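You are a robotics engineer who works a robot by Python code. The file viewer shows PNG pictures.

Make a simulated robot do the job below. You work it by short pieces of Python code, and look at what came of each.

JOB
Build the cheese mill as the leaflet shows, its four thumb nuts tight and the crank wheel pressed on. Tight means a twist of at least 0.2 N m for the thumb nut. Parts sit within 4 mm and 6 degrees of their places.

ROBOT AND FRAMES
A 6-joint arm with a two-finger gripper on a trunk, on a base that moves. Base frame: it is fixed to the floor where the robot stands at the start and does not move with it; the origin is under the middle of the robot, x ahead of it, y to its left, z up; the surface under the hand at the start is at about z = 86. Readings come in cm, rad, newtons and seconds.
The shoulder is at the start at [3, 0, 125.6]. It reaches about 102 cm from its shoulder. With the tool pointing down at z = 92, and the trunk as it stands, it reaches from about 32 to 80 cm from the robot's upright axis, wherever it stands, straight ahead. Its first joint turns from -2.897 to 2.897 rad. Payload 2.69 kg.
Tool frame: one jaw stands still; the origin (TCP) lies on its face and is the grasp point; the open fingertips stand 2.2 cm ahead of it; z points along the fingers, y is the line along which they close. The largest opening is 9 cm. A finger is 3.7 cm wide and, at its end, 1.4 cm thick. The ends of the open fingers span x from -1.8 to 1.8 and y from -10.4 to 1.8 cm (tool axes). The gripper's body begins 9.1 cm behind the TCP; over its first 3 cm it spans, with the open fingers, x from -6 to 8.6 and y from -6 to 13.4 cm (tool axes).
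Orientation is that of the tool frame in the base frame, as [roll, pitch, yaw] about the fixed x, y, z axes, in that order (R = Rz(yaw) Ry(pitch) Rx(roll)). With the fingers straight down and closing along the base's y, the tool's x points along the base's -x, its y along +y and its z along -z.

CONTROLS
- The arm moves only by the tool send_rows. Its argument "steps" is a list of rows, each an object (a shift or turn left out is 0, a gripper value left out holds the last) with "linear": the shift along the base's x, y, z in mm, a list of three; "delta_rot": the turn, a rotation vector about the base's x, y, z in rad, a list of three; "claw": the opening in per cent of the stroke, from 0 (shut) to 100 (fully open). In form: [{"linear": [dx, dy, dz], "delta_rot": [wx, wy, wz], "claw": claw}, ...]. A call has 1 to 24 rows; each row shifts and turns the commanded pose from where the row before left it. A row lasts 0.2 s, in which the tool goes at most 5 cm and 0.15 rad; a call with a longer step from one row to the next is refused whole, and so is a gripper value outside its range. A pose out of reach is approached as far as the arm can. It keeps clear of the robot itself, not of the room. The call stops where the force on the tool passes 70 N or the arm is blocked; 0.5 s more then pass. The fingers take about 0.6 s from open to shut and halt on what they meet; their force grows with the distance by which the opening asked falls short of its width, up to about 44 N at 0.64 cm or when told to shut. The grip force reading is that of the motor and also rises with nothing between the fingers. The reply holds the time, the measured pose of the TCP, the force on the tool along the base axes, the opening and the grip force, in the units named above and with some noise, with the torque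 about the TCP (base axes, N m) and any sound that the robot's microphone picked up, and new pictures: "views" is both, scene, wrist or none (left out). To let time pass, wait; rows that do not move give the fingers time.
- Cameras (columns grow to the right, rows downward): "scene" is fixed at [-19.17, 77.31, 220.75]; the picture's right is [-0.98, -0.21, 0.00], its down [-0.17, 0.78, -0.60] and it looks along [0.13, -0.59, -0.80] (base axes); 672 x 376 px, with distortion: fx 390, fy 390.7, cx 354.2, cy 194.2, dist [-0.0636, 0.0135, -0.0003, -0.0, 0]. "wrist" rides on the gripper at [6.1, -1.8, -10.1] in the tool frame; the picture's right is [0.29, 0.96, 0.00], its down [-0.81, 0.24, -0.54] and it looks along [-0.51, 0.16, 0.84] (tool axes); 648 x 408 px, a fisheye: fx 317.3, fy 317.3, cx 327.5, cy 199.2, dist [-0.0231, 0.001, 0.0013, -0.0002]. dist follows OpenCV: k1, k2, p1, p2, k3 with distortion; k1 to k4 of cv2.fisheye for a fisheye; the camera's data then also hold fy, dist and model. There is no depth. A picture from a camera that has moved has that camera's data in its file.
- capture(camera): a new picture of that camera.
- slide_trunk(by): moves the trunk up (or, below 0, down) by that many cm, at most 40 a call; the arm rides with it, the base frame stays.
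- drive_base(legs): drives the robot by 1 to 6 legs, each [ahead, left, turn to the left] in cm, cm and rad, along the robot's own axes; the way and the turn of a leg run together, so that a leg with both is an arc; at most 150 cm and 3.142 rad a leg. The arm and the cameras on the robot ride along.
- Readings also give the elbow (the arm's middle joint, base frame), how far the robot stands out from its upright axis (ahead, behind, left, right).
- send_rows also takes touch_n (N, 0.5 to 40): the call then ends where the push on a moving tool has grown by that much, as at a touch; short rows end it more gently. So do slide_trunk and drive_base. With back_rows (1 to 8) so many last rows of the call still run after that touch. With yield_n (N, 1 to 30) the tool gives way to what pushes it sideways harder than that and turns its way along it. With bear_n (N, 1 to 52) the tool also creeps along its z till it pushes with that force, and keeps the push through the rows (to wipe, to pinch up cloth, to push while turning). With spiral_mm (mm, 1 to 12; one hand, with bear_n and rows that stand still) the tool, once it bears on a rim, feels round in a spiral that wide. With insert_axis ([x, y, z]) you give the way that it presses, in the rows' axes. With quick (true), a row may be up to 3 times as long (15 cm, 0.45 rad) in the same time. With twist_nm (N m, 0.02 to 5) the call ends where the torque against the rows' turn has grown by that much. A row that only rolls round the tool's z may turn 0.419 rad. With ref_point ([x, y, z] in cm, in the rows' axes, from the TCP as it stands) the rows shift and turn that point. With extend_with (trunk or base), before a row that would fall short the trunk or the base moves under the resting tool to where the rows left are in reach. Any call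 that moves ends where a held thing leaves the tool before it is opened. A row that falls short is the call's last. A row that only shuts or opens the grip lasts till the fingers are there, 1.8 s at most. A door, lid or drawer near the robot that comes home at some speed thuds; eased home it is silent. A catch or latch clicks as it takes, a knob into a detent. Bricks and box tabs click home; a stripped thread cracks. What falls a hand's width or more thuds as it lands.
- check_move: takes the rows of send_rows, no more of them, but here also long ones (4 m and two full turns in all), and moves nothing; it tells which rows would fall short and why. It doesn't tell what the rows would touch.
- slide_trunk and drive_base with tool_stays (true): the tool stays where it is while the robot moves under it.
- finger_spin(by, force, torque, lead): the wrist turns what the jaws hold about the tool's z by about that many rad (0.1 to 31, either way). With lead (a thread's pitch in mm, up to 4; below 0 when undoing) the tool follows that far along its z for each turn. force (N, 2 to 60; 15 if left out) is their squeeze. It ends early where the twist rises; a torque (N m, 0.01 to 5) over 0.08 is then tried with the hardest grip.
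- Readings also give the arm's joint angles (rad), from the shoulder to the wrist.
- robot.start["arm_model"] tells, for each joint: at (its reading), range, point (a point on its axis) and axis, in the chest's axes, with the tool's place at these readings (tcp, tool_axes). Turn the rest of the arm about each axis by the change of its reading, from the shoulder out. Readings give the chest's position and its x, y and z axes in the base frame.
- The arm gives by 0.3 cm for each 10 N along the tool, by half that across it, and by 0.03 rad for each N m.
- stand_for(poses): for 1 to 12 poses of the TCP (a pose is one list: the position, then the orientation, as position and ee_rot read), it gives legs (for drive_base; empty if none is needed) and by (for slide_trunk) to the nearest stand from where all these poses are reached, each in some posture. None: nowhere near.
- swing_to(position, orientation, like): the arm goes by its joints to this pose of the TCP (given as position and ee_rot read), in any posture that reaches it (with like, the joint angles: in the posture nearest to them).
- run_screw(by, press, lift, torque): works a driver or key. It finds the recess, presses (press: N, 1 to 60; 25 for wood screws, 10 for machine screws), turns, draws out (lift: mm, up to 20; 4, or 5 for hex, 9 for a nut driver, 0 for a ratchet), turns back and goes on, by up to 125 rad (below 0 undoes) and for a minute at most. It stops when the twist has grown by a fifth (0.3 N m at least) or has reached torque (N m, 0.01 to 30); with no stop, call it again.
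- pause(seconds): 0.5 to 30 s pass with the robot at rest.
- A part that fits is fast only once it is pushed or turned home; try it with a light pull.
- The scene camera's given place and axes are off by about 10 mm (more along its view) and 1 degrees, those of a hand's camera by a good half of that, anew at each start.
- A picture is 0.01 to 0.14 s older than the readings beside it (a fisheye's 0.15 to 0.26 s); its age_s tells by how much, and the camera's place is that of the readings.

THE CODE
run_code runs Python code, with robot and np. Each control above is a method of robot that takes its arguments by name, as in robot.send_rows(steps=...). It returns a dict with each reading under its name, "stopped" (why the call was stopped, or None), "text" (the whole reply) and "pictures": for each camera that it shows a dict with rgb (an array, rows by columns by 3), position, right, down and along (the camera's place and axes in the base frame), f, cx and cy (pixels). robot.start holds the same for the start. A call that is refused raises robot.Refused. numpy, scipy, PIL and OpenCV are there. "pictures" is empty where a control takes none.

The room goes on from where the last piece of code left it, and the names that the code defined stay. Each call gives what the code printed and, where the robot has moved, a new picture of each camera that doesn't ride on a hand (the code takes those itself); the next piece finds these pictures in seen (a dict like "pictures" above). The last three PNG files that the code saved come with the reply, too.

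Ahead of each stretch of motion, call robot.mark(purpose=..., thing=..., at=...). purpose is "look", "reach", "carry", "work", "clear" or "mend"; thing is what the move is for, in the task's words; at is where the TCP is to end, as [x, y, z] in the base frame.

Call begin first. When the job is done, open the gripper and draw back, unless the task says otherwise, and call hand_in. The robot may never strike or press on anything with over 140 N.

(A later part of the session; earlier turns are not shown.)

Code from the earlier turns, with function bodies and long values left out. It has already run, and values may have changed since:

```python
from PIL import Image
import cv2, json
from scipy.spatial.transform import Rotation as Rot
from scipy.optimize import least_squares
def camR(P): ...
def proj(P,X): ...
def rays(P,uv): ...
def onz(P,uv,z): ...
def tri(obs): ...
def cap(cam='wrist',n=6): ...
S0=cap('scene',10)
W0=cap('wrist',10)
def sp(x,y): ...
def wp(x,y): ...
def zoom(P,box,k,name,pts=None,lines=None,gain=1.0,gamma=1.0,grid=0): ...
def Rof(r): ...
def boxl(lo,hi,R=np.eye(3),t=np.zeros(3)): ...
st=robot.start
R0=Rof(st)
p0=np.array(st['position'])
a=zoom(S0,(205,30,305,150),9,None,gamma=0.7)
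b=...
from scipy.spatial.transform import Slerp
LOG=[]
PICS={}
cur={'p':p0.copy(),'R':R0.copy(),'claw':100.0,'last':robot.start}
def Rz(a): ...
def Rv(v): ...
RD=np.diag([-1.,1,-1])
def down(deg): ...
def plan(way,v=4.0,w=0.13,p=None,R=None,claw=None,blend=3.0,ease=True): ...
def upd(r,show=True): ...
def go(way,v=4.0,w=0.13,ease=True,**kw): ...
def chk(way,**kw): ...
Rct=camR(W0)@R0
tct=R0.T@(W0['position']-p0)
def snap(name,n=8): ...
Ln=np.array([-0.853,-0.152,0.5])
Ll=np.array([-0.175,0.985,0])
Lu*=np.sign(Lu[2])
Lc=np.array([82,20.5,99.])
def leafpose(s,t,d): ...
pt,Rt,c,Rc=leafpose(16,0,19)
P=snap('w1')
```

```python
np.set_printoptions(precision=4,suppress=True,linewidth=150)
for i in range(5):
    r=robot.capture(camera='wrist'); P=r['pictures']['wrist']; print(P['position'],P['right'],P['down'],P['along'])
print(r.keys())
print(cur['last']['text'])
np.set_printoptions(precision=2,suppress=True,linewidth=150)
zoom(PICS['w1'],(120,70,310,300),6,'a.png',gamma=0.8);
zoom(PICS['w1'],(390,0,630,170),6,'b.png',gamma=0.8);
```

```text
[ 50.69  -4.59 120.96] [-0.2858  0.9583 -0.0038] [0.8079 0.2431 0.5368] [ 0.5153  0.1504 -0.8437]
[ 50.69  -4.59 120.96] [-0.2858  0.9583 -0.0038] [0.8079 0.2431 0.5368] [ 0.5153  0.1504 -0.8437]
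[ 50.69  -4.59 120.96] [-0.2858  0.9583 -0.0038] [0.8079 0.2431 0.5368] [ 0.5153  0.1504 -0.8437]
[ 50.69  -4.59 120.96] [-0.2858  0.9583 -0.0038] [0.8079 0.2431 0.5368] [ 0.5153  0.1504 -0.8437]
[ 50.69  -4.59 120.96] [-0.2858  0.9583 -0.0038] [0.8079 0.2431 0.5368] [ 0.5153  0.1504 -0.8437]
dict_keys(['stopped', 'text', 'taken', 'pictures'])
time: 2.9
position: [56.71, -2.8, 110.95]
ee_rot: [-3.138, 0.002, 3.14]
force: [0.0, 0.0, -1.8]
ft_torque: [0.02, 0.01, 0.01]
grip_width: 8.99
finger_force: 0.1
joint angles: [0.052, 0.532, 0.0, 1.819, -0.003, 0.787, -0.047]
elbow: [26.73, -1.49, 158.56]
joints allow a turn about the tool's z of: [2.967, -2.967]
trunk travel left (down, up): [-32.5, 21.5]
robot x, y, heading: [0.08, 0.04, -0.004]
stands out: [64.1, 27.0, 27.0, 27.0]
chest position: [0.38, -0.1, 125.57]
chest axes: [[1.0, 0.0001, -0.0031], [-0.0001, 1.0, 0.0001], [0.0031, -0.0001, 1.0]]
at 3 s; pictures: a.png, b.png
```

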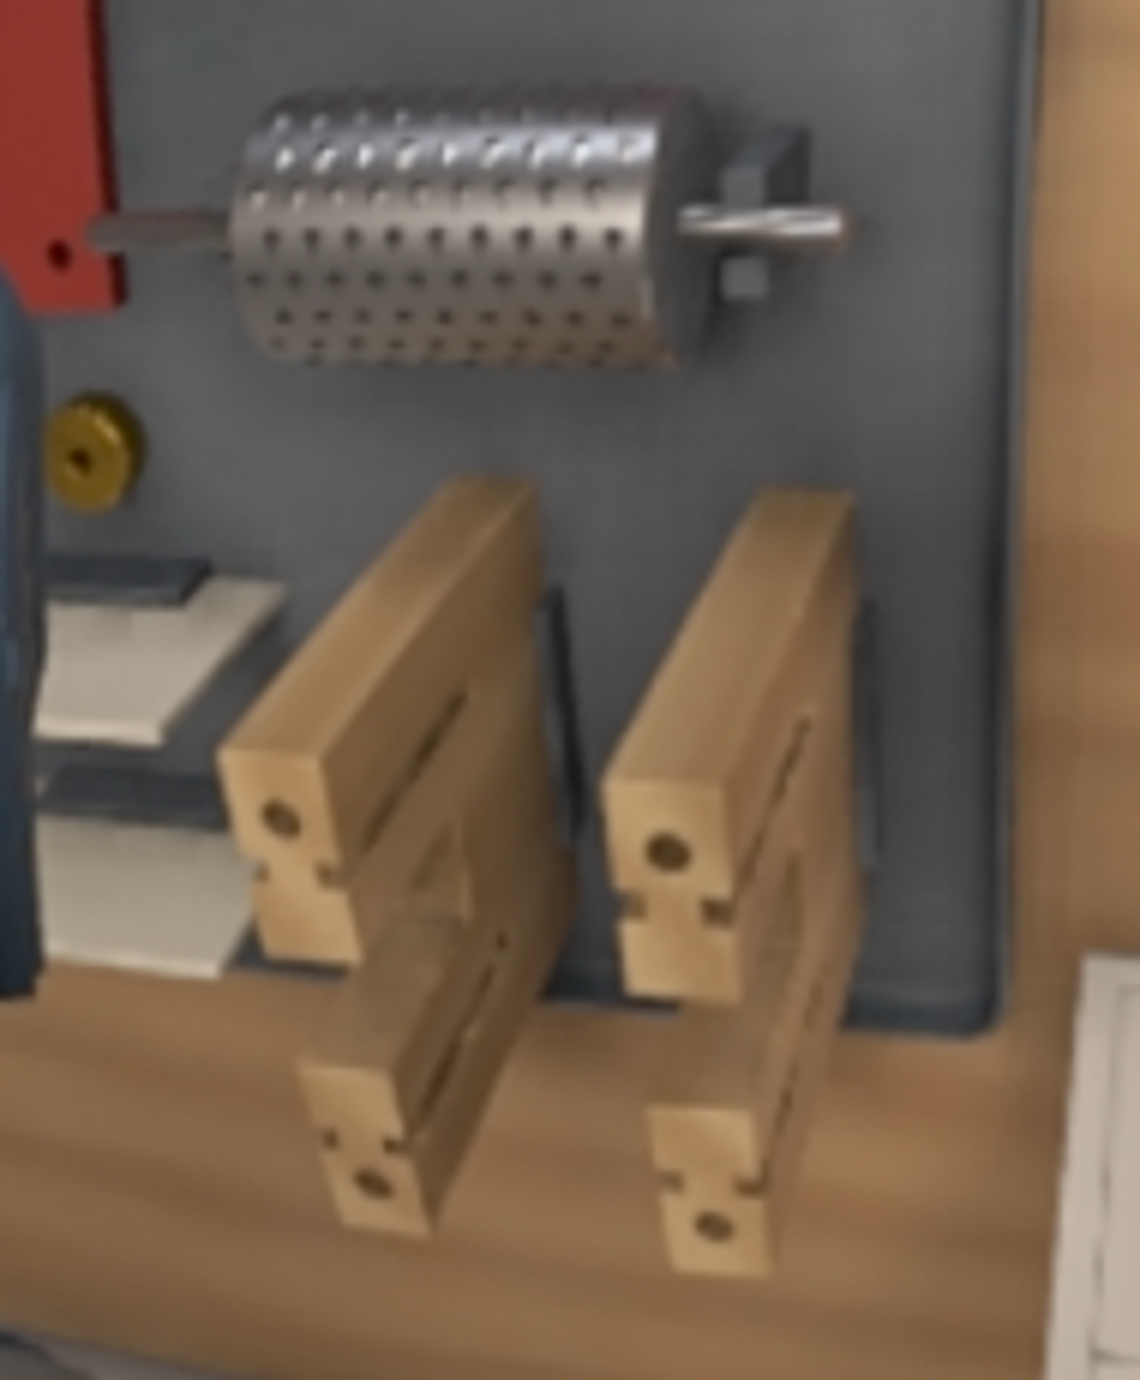

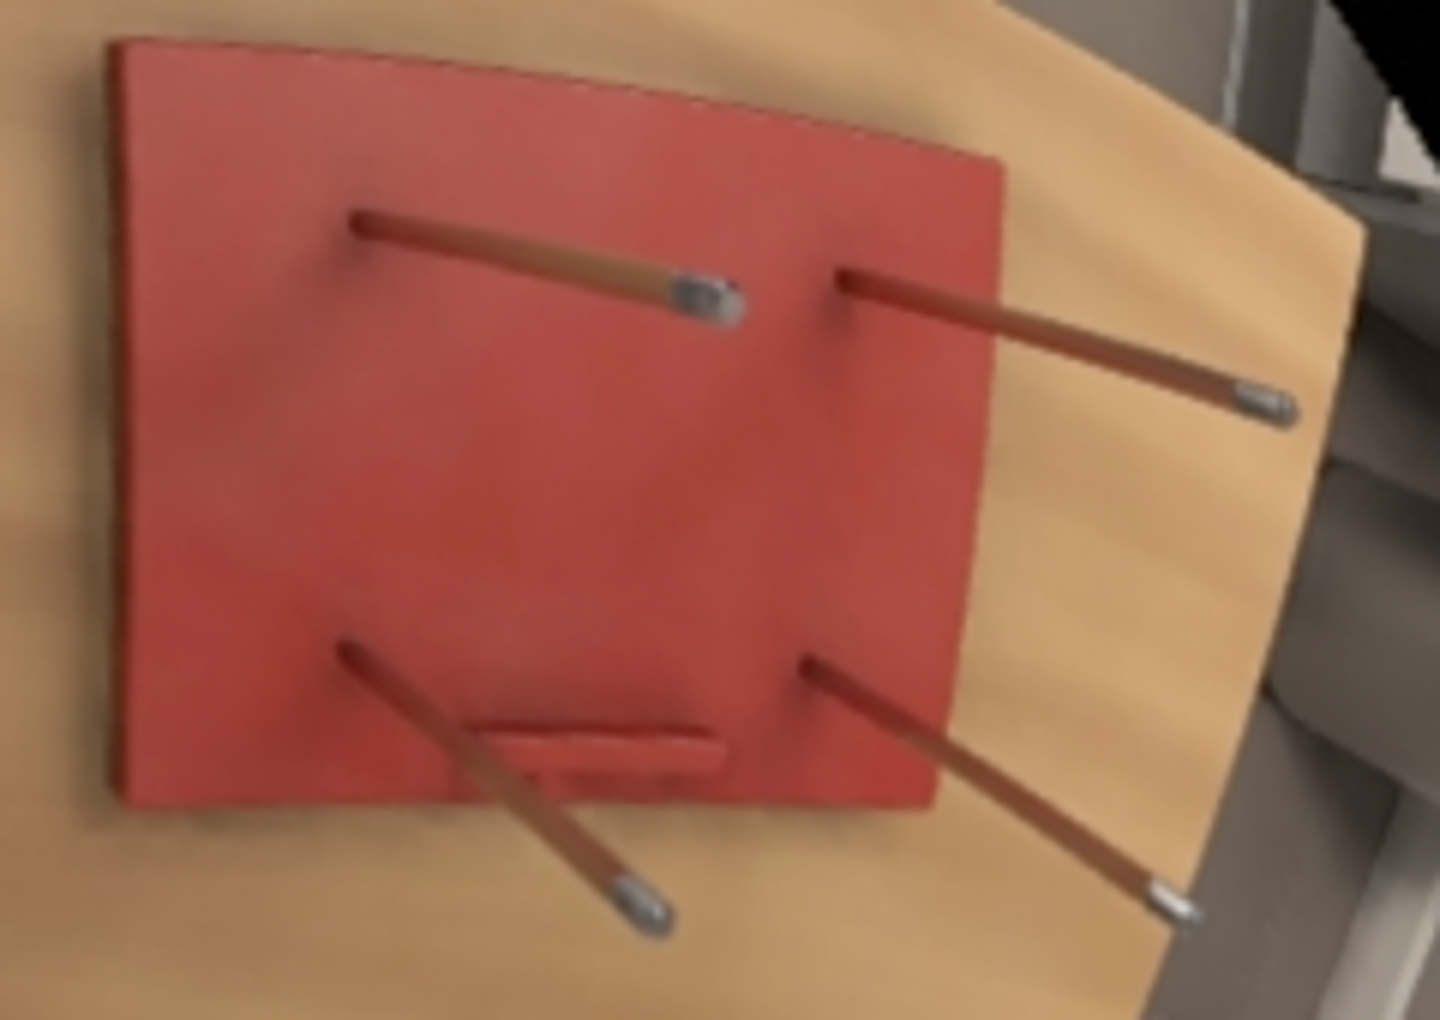

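```python
def rect(P,o,ex,ey,xr,yr,k,name=None,gamma=1.0,gain=1.0):
    xs=np.arange(xr[0],xr[1],1/k); ys=np.arange(yr[0],yr[1],1/k)
    X,Y=np.meshgrid(xs,ys); Q=np.array(o)+X.reshape(-1,1)*np.array(ex)+Y.reshape(-1,1)*np.array(ey)
    uv=proj(P,Q).astype(np.float32).reshape(len(ys),len(xs),2)
    im=np.clip(255*(P['rgb']*gain/255.)**gamma,0,255).astype(np.uint8)
    a=cv2.remap(im,uv[...,0],uv[...,1],cv2.INTER_CUBIC)
    if name: Image.fromarray(a).save(name)
    return a
go([((63,16,111),Rv([0,-0.25,0])@down(3)),(pt,Rt)])
P=snap('l1')
Image.fromarray(zoom(P,(0,0,648,408),3,None)[::-1,::-1]).save('a.png')
rect(P,Lc,-Ll,-Lu,(-23,10),(-16,16),45,'b.png');
```

```text
t 6.6 p [73.76, 35.24, 103.66] rot [2.956, 0.558, 2.976] F [-0.1, -0.6, 1.3] T [-0.02, 0.0, 0.02] w 8.99 ff 0.0 stop None
    joints allow a turn about the tool's z of: [1.92, -4.189]
    err [ 0.08  0.08 -0.04] [-0.25  0.    0.15] q [-0.517, 0.956, 0.0, 1.34, -0.586, 0.337, 1.136]
at 7 s; pictures: scene, a.png, b.png
```

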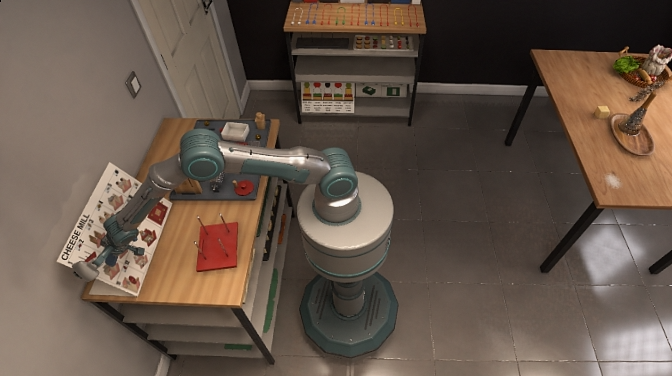

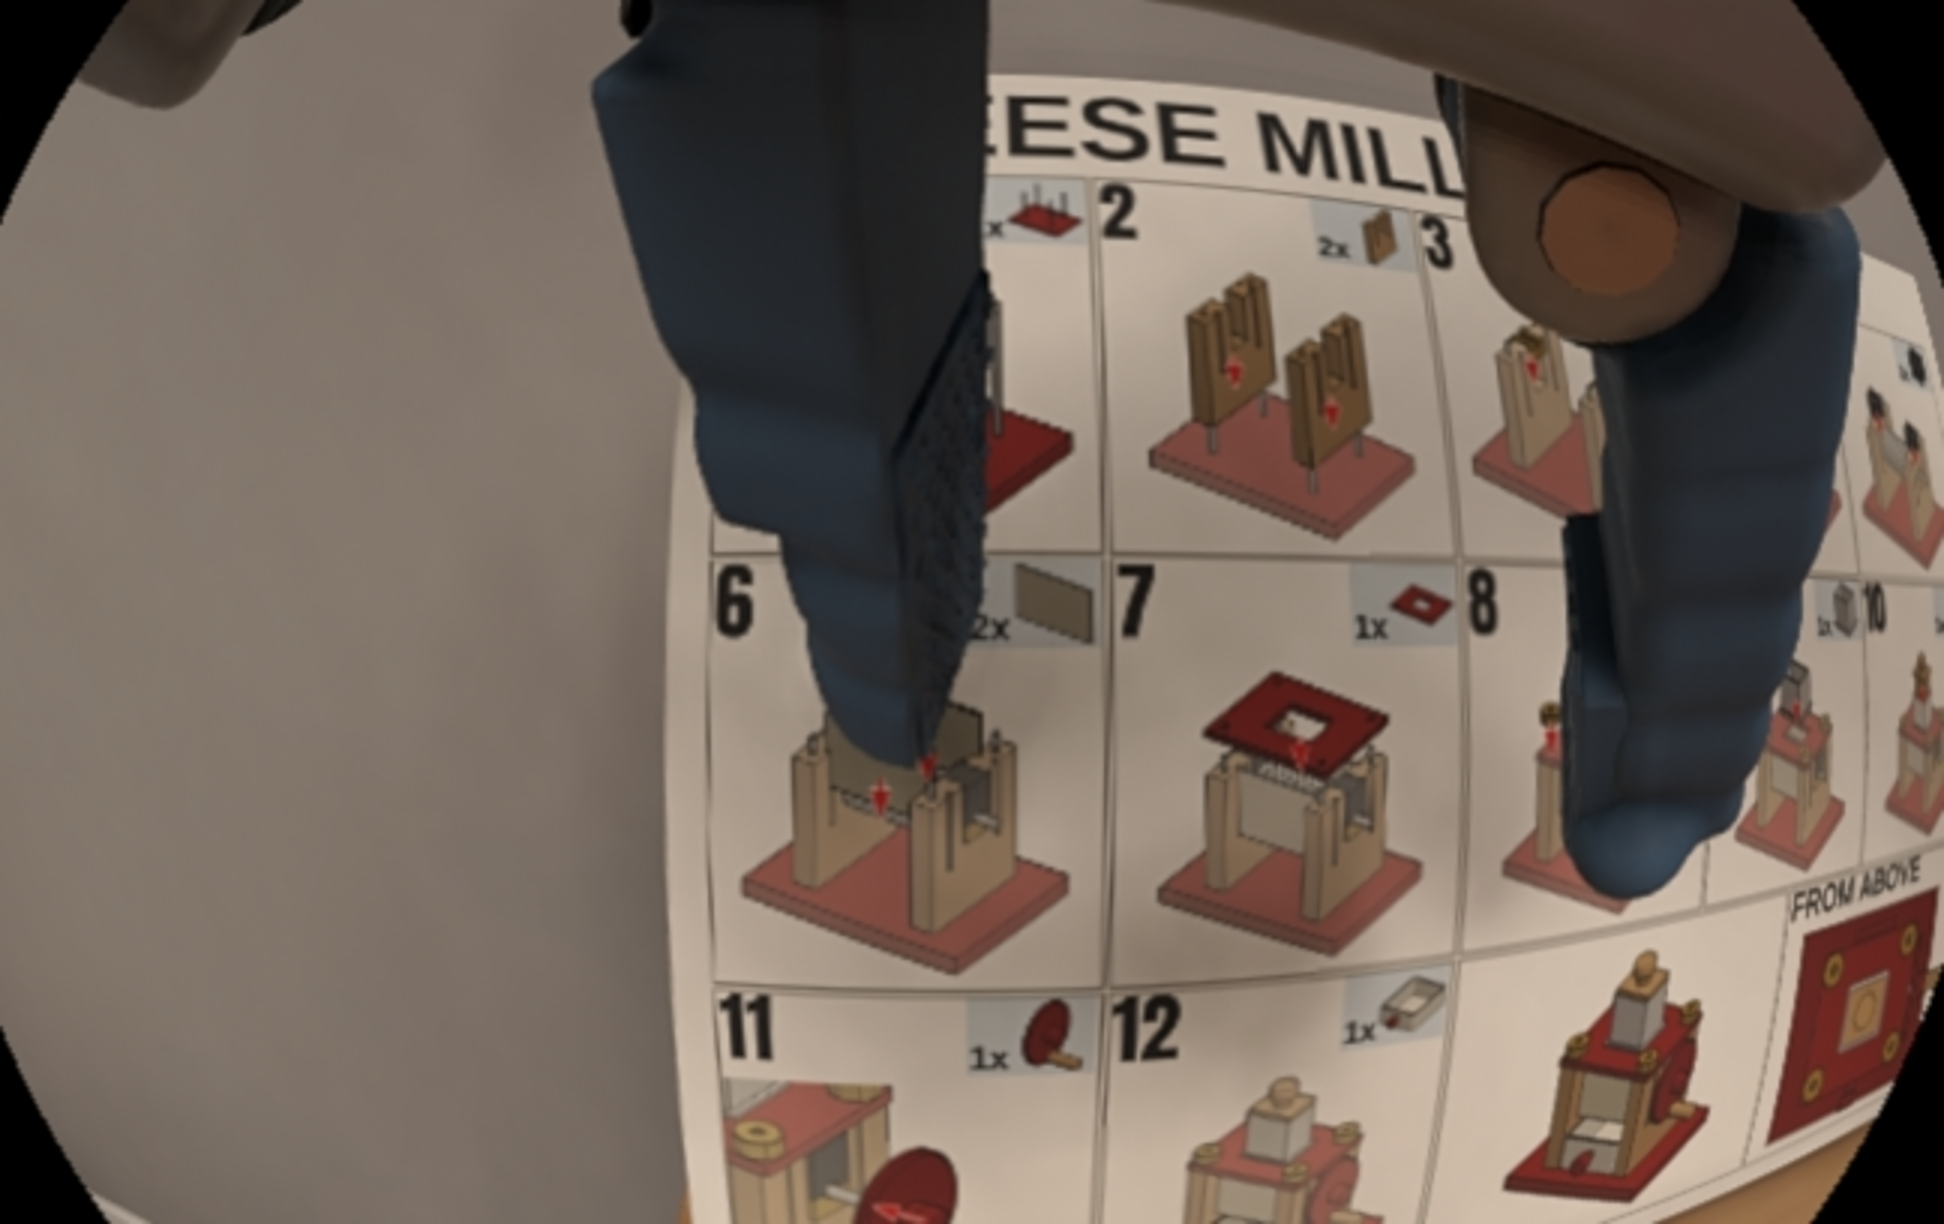

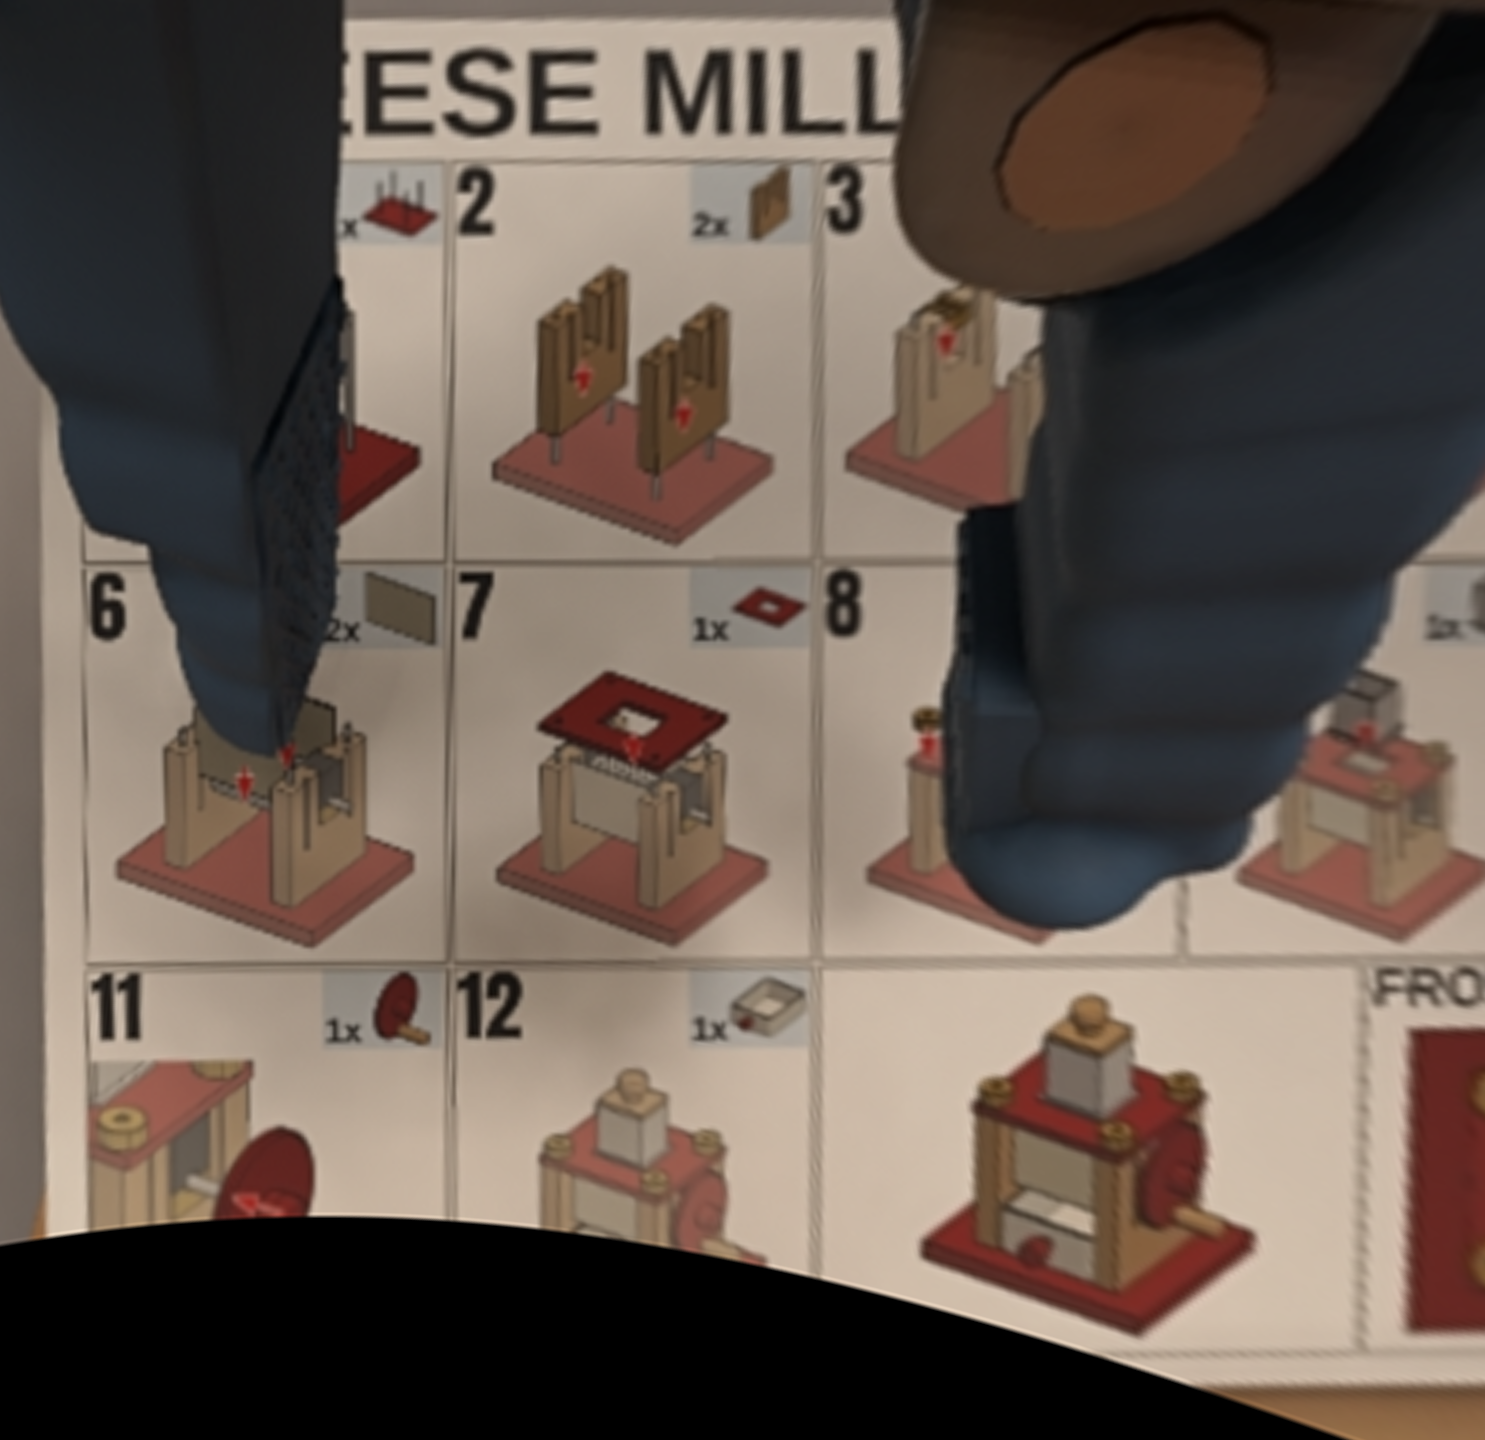

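```python
pt,Rt,c,Rc=leafpose(2.5,1.5,17.5)
print([(pt+Rt@np.array(q)-Lc)@Ln for q in [(-1.8,1.8,2.2),(-1.8,-10.4,2.2),(-6,13.4,-9.1),(-6,-6,-9.1)]])
robot.mark(purpose='look',thing='leaflet',at=[float(x) for x in pt])
go([(pt,Rt)])
P=snap('l2'); rect(P,Lc,-Ll,-Lu,(-8,14),(-13,13),65,'a.png',gamma=0.8);
pt,Rt,c,Rc=leafpose(-7.5,1.5,17.5)
robot.mark(purpose='look',thing='leaflet',at=[float(x) for x in pt])
go([(pt,Rt)])
P=snap('l3'); rect(P,Lc,-Ll,-Lu,(-6,22),(-13,16),55,'b.png',gamma=0.8);
```

```text
[np.float64(2.753512904669801), np.float64(4.308772626793819), np.float64(9.602330352416093), np.float64(12.07544827120345)]
t 8.1 p [78.02, 22.13, 104.36] rot [2.95, 0.555, 2.97] F [0.6, 0.0, -0.5] T [0.0, 0.02, -0.01] w 8.99 ff 0.0 stop None
    joints allow a turn about the tool's z of: [2.269, -3.665]
    err [-0.04 -0.09  0.11] [ 0.07  0.12 -0.01] q [-0.307, 0.918, 0.0, 1.401, -0.295, 0.25, 0.691]
t 9.8 p [79.95, 12.36, 103.98] rot [2.951, 0.555, 2.97] F [0.4, -0.1, 1.2] T [-0.02, -0.01, 0.04] w 8.99 ff 0.1 stop None
    joints allow a turn about the tool's z of: [2.793, -3.142]
    err [ 0.14 -0.01 -0.27] [ 0.02  0.13 -0.04] q [-0.155, 0.913, 0.0, 1.422, 0.047, 0.22, 0.232]
at 10 s; pictures: scene, a.png, b.png
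```

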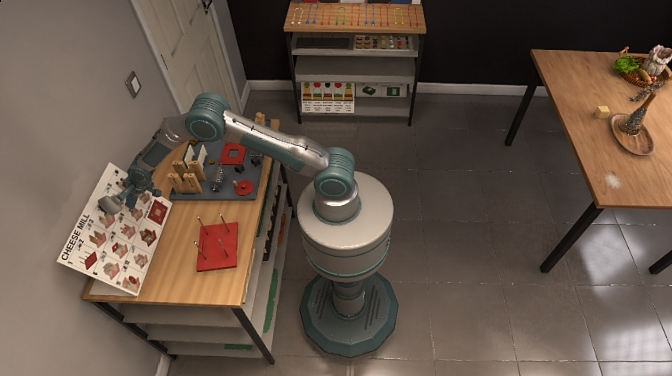

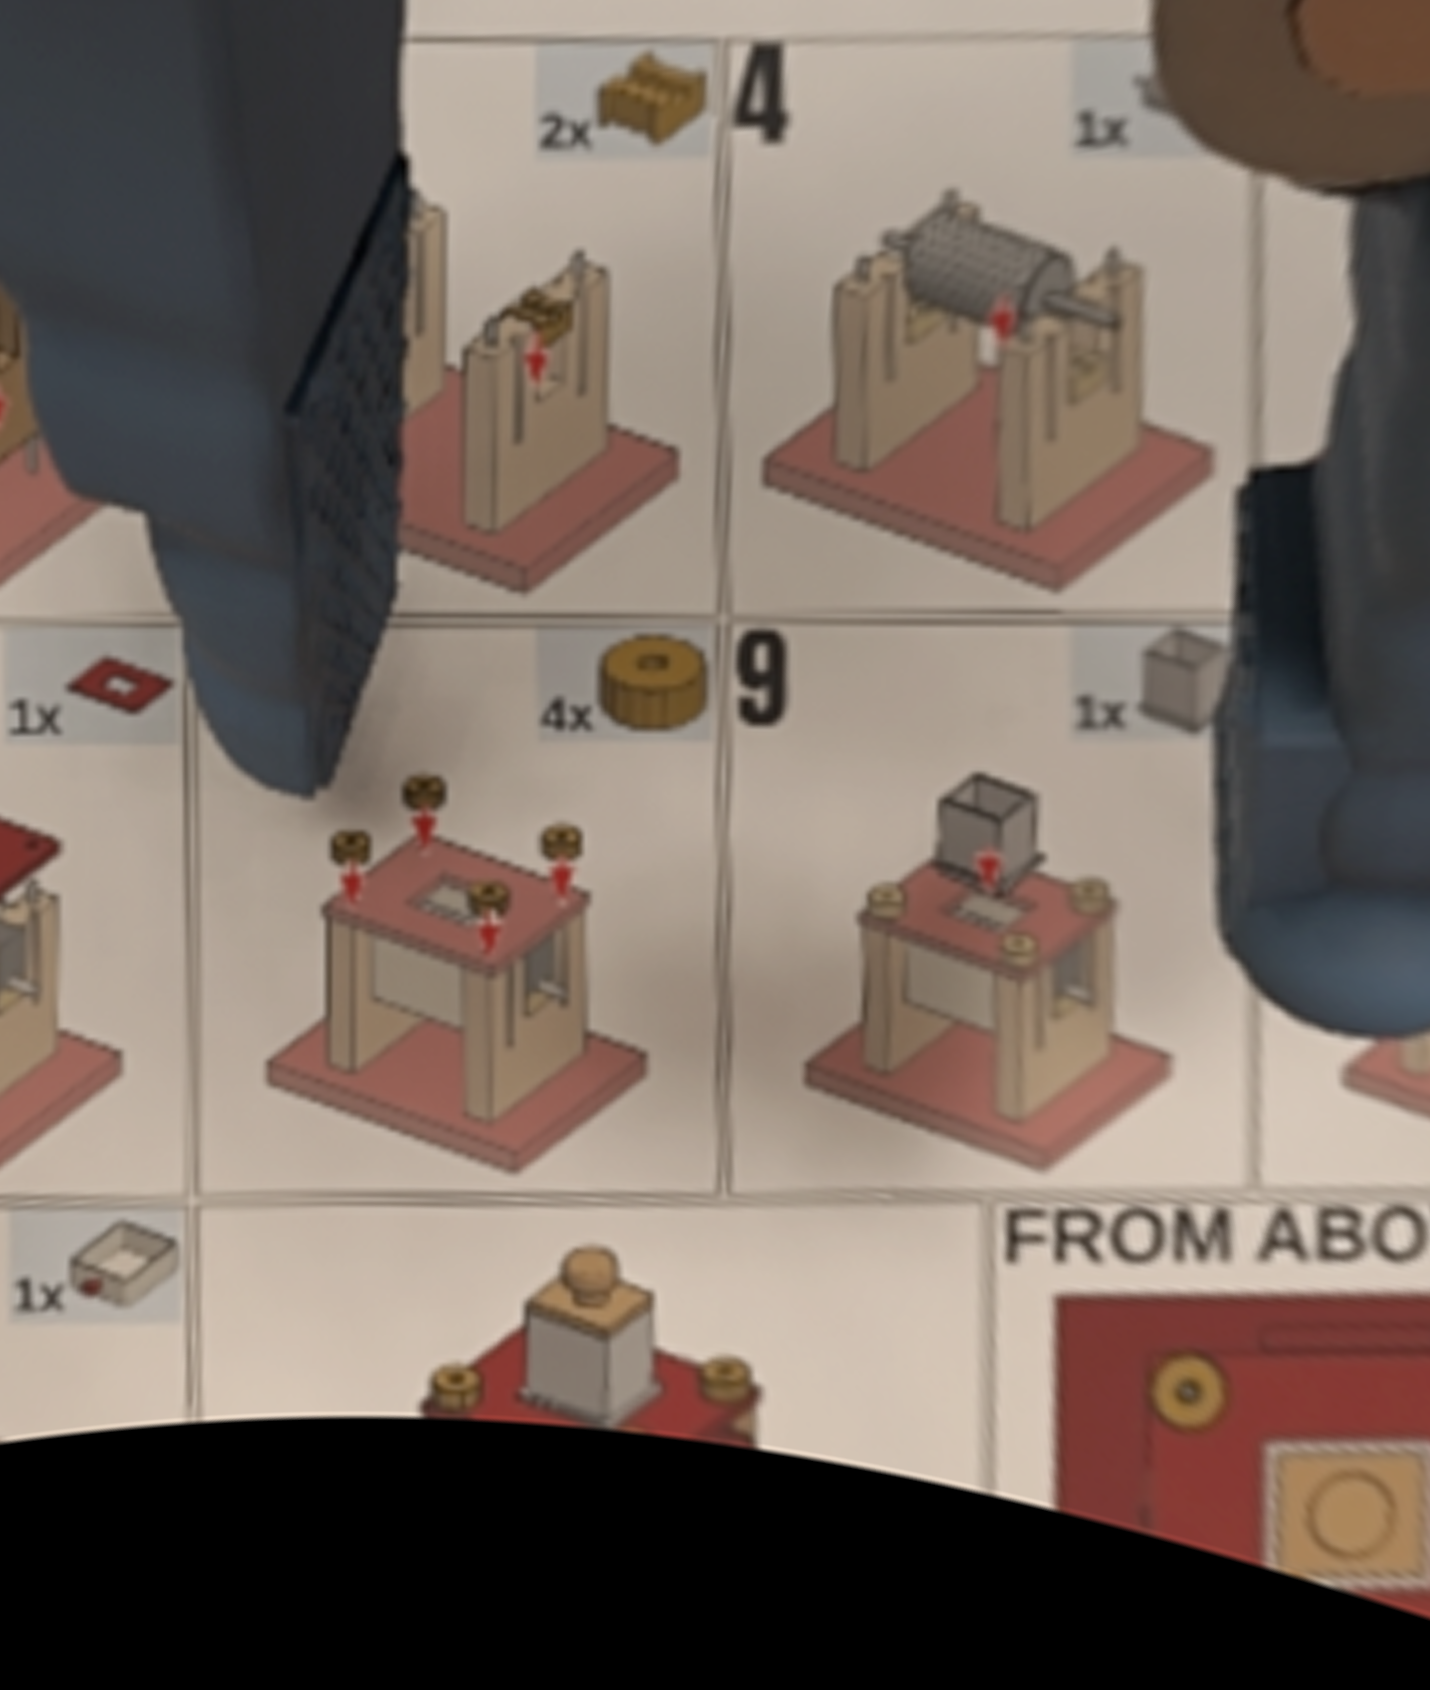

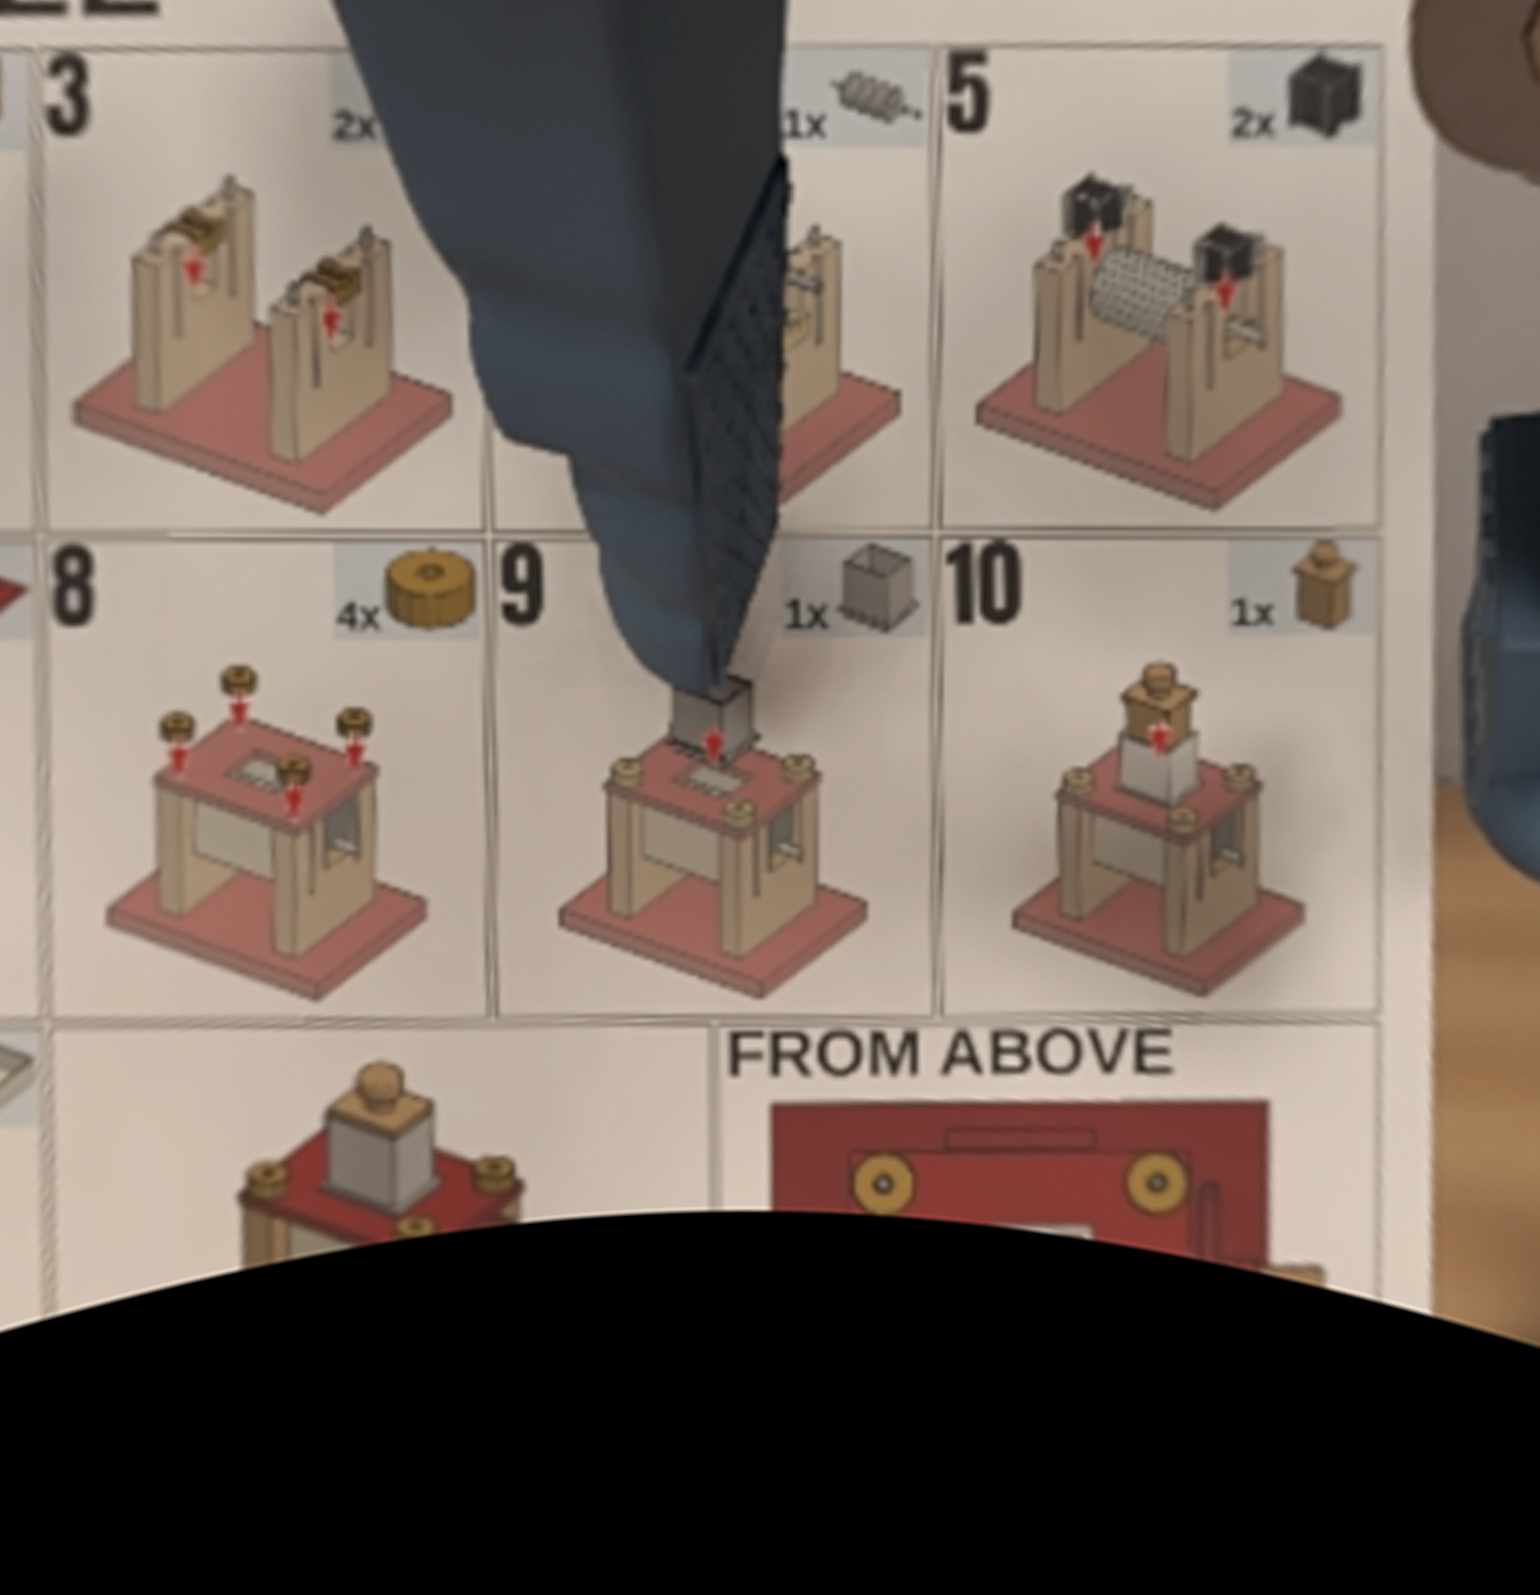

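```python
np.set_printoptions(precision=3,suppress=True,linewidth=150)
ts=[];Rs=[]
for n,P in PICS.items():
    t=P['tR'].T@(P['position']-P['tp']); Rr=camR(P)@P['tR']; ts.append(t); Rs.append(Rr); print(n,t,Rr.ravel())
tct=np.array([6.1,-1.8,-10.1]); print(np.mean(ts,0))
Rct=Rot.from_matrix(np.array(Rs)).mean().as_matrix(); print(Rct)
print([np.degrees(Rot.from_matrix(R@Rct.T).as_rotvec()) for R in Rs])
def toolcam(P):
    Q=dict(P); Q['position']=tct; Q['right'],Q['down'],Q['along']=Rct; return Q
L=[]
for z in (2.2,0,-2,-4,-6):
    L.append((np.array([[-1.85,0,z],[1.85,0,z],[1.85,1.8,z]]),(0,255,0)))
    L.append((np.array([[-1.85,-9,z],[1.85,-9,z],[1.85,-10.4,z]]),(255,255,0)))
for y in (0,-9):
    for x in (-1.85,0,1.85): L.append((np.array([[x,y,2.2],[x,y,-6]]),(255,0,0)))
zoom(toolcam(W0),(0,80,480,408),4,'a.png',lines=L,gamma=0.6);
```

```text
w0 [ 6.139 -1.718 -9.992] [ 0.289  0.957  0.002 -0.808  0.244 -0.537 -0.514  0.154  0.844]
w1 [  5.997  -1.836 -10.015] [ 0.287  0.958 -0.    -0.809  0.242 -0.536 -0.513  0.154  0.844]
l1 [  6.047  -1.828 -10.025] [ 0.288  0.957 -0.003 -0.809  0.242 -0.536 -0.513  0.157  0.844]
l2 [ 6.11  -1.773 -9.98 ] [ 0.287  0.958  0.002 -0.809  0.243 -0.535 -0.513  0.152  0.845]
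l3 [  6.245  -1.898 -10.05 ] [ 0.286  0.958  0.003 -0.809  0.243 -0.536 -0.514  0.151  0.844]
[  6.108  -1.81  -10.012]
[[ 0.287  0.958  0.001]
 [-0.809  0.243 -0.536]
 [-0.513  0.154  0.844]]
[array([0.043, 0.011, 0.086]), array([ 0.007, -0.036, -0.03 ]), array([ 0.018, -0.201, -0.054]), array([-0.047,  0.093, -0.008]), array([-0.02 ,  0.133,  0.006])]
at 10 s; pictures: a.png
```

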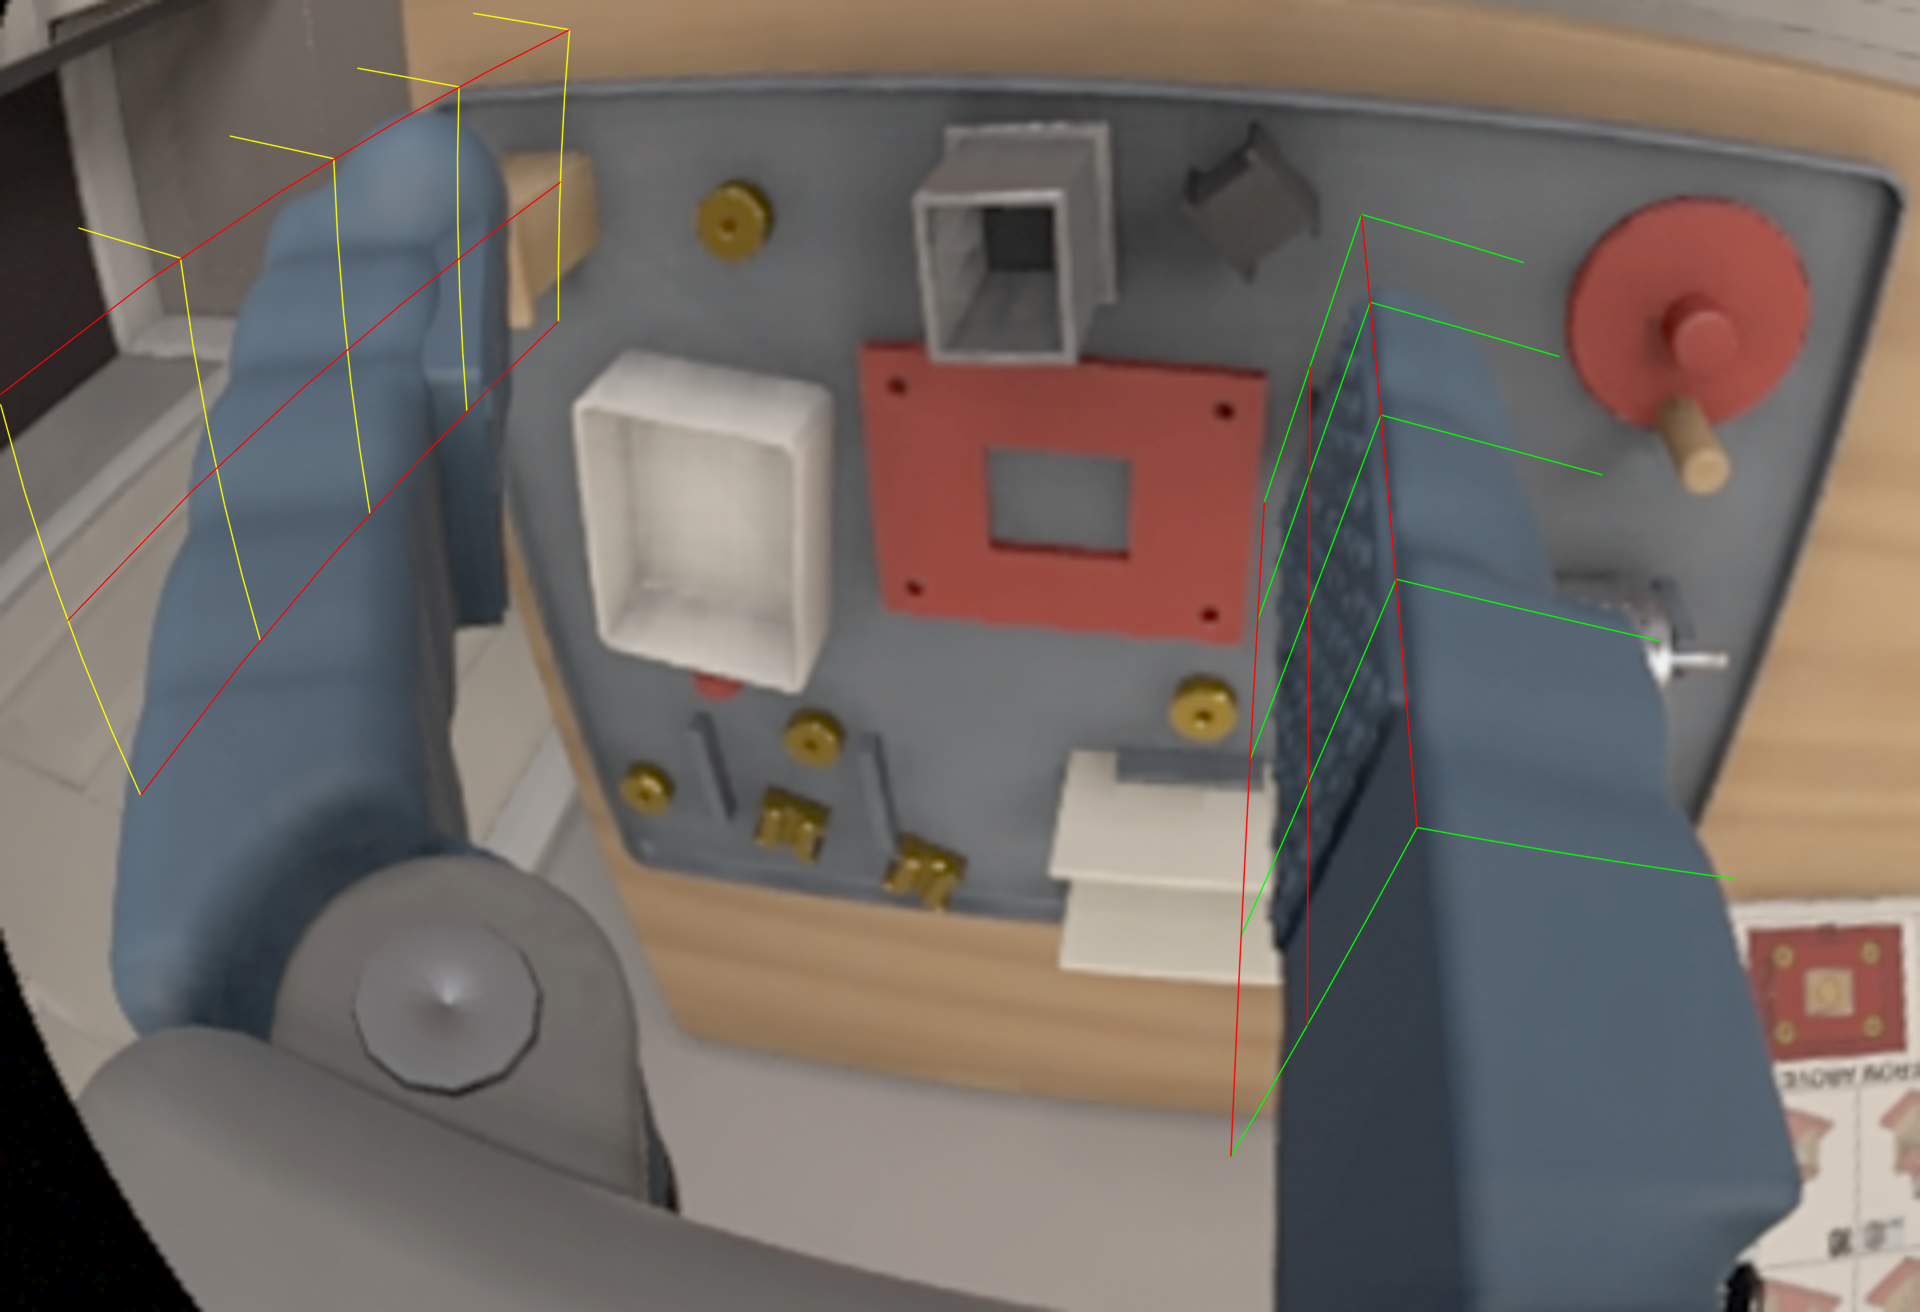

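```python
tct=np.array([6.1,-1.8,-10.05])
def toolof(P):
    R=camR(P).T@Rct; return P['position']-R@tct,R
DEL=np.zeros(6)
def cal(P,d=None):
    d=DEL if d is None else d
    if P['model']!='fisheye': return P
    p,R=toolof(P); Q=dict(P); Q['position']=p+R@(tct+d[:3]); Q['right'],Q['down'],Q['along']=(Rct@Rv(d[3:]).T)@R.T; return Q
def toolcam(P,d=None):
    d=DEL if d is None else d
    Q=dict(P); Q['position']=tct+d[:3]; Q['right'],Q['down'],Q['along']=Rct@Rv(d[3:]).T; return Q
# finger mask (open)
g=W0['rgb'].astype(int)
MASK=np.ones((408,648),np.uint8)
cv2.fillPoly(MASK,[np.array([[338,146],[365,150],[385,190],[394,225],[415,230],[425,280],[455,380],[440,408],[314,408],[314,205]])],0)
cv2.fillPoly(MASK,[np.array([[105,102],[130,115],[133,240],[120,290],[160,305],[175,390],[320,400],[320,408],[0,408],[20,320],[40,215],[65,125]])],0)
cv2.fillPoly(MASK,[np.array([[545,408],[590,365],[648,365],[648,408]])],0)
yy,xx=np.mgrid[:408,:648]; MASK[np.hypot(xx-327.5,yy-199.2)>330]=0; MASK[:3]=0;MASK[-3:]=0;MASK[:,:3]=0;MASK[:,-3:]=0
def rectg(P,o,ex,ey,xr,yr,k):
    a=cv2.cvtColor(rect(P,o,ex,ey,xr,yr,k),cv2.COLOR_RGB2GRAY).astype(np.float32)
    Q=dict(P); Q['rgb']=np.dstack([MASK*255]*3) if P['model']=='fisheye' else np.full_like(P['rgb'],255)
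    return a,rect(Q,o,ex,ey,xr,yr,k)[...,0]>250
def match(Pa,Pb,o,ex,ey,xr,yr,k,hw,sr,step,blur=1.0,thr=0.85):
    A,ma=rectg(Pa,o,ex,ey,xr,yr,k); B,mb=rectg(Pb,o,ex,ey,xr,yr,k)
    A=cv2.GaussianBlur(A,(0,0),blur);B=cv2.GaussianBlur(B,(0,0),blur); out=[]
    for y in range(hw+sr,A.shape[0]-hw-sr,step):
        for x in range(hw+sr,A.shape[1]-hw-sr,step):
            if not ma[y-hw:y+hw+1,x-hw:x+hw+1].all() or not mb[y-hw-sr:y+hw+sr+1,x-hw-sr:x+hw+sr+1].all(): continue
            T=A[y-hw:y+hw+1,x-hw:x+hw+1]; gy,gx=np.gradient(T)
            if np.linalg.eigvalsh([[np.mean(gx*gx),np.mean(gx*gy)],[np.mean(gx*gy),np.mean(gy*gy)]])[0]<3: continue
            M=cv2.matchTemplate(B[y-hw-sr:y+hw+sr+1,x-hw-sr:x+hw+sr+1],T,cv2.TM_CCOEFF_NORMED)
            j,i=np.unravel_index(M.argmax(),M.shape)
            if M[j,i]<thr or i in(0,2*sr) or j in(0,2*sr): continue
            dx=i-sr+0.5*(M[j,i-1]-M[j,i+1])/(M[j,i-1]-2*M[j,i]+M[j,i+1]); dy=j-sr+0.5*(M[j-1,i]-M[j+1,i])/(M[j-1,i]-2*M[j,i]+M[j+1,i])
            Xa=o+ex*(xr[0]+x/k)+ey*(yr[0]+y/k); Xb=Xa+ex*dx/k+ey*dy/k
            out.append(np.r_[proj(Pa,Xa)[0],proj(Pb,Xb)[0]])
    return np.array(out)
def onpl(P,uv,o,n):
    r=rays(P,uv); t=((o-P['position'])@n)/(r@n); return P['position']+r*t[:,None]
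lp=np.zeros(3)
def lplane(lp):
    R=Rv(Ll*lp[1]+Lu*lp[2]); return Lc+Ln*lp[0],R@Ll,R@Lu,R@Ln
pairs=[('l1','l2'),('l2','l3'),('l1','l3'),('l1','w1'),('l2','w1'),('l3','w1'),('l1','w0'),('l2','w0'),('l3','w0')]
for it in range(3):
    o,a,b,n=lplane(lp); LM={}
    for pa,pb in pairs:
        m=match(cal(PICS[pa]),cal(PICS[pb]),o,-a,-b,(-22,22),(-16,16),12,16,[14,6,4][it],10,blur=1.5 if pb[0]=='w' else 1)
        if len(m): LM[pa,pb]=m
    def res(x):
        o,a,b,n=lplane(x[6:9]); r=[]
        for (pa,pb),m in LM.items():
            X=onpl(cal(PICS[pa],x[:6]),m[:,:2],o,n); r.append((proj(cal(PICS[pb],x[:6]),X)-m[:,2:]).ravel())
        return np.r_[np.concatenate(r),x[:3]/0.5*0.5,x[3:6]/0.01*0.5]
    so=least_squares(res,np.r_[DEL,lp],loss='soft_l1',f_scale=0.5); DEL=so.x[:6]; lp=so.x[6:]
    print({k:len(v) for k,v in LM.items()},DEL[:3],np.degrees(DEL[3:]),lp,np.std(so.fun))
i=0
for k,m in LM.items():
    r=so.fun[i:i+2*len(m)].reshape(-1,2); i+=2*len(m); print(k,r.mean(0),r.std(0))
print(np.sqrt(np.diag(np.linalg.inv(so.jac.T@so.jac)))*0.3)
```

```text
{('l1', 'l2'): 192, ('l2', 'l3'): 408, ('l1', 'l3'): 392, ('l1', 'w1'): 258, ('l2', 'w1'): 298, ('l3', 'w1'): 336, ('l1', 'w0'): 361, ('l2', 'w0'): 416, ('l3', 'w0'): 466} [ 0.853 -2.391 -0.126] [-0.175  1.262  0.222] [1.047 0.008 0.012] 0.618261237441663
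{('l1', 'l2'): 259, ('l2', 'l3'): 485, ('l1', 'l3'): 428, ('l1', 'w1'): 315, ('l2', 'w1'): 370, ('l3', 'w1'): 371, ('l1', 'w0'): 407, ('l2', 'w0'): 480, ('l3', 'w0'): 487} [ 0.853 -2.115 -0.178] [-0.18   1.216  0.215] [1.055 0.008 0.011] 0.648488061443493
{('l1', 'l2'): 288, ('l2', 'l3'): 496, ('l1', 'l3'): 432, ('l1', 'w1'): 324, ('l2', 'w1'): 376, ('l3', 'w1'): 380, ('l1', 'w0'): 424, ('l2', 'w0'): 476, ('l3', 'w0'): 498} [ 0.802 -2.294 -0.134] [-0.177  1.2    0.216] [1.018 0.008 0.011] 0.659255945470123
('l1', 'l2') [ 0.294 -1.042] [0.791 0.628]
('l2', 'l3') [-0.721  1.443] [0.929 0.323]
('l1', 'l3') [-0.081  0.345] [0.241 0.472]
('l1', 'w1') [-0.086  0.193] [0.21  0.593]
('l2', 'w1') [-0.153  0.543] [0.123 0.275]
('l3', 'w1') [-0.035 -0.161] [0.195 0.401]
('l1', 'w0') [ 0.235 -0.117] [0.165 0.334]
('l2', 'w0') [0.101 0.07 ] [0.174 0.148]
('l3', 'w0') [ 0.277 -0.417] [0.137 0.181]
[0.063 0.275 0.062 0.    0.    0.    0.044 0.    0.   ]
at 10 s; pictures: none, as the robot has not moved
```

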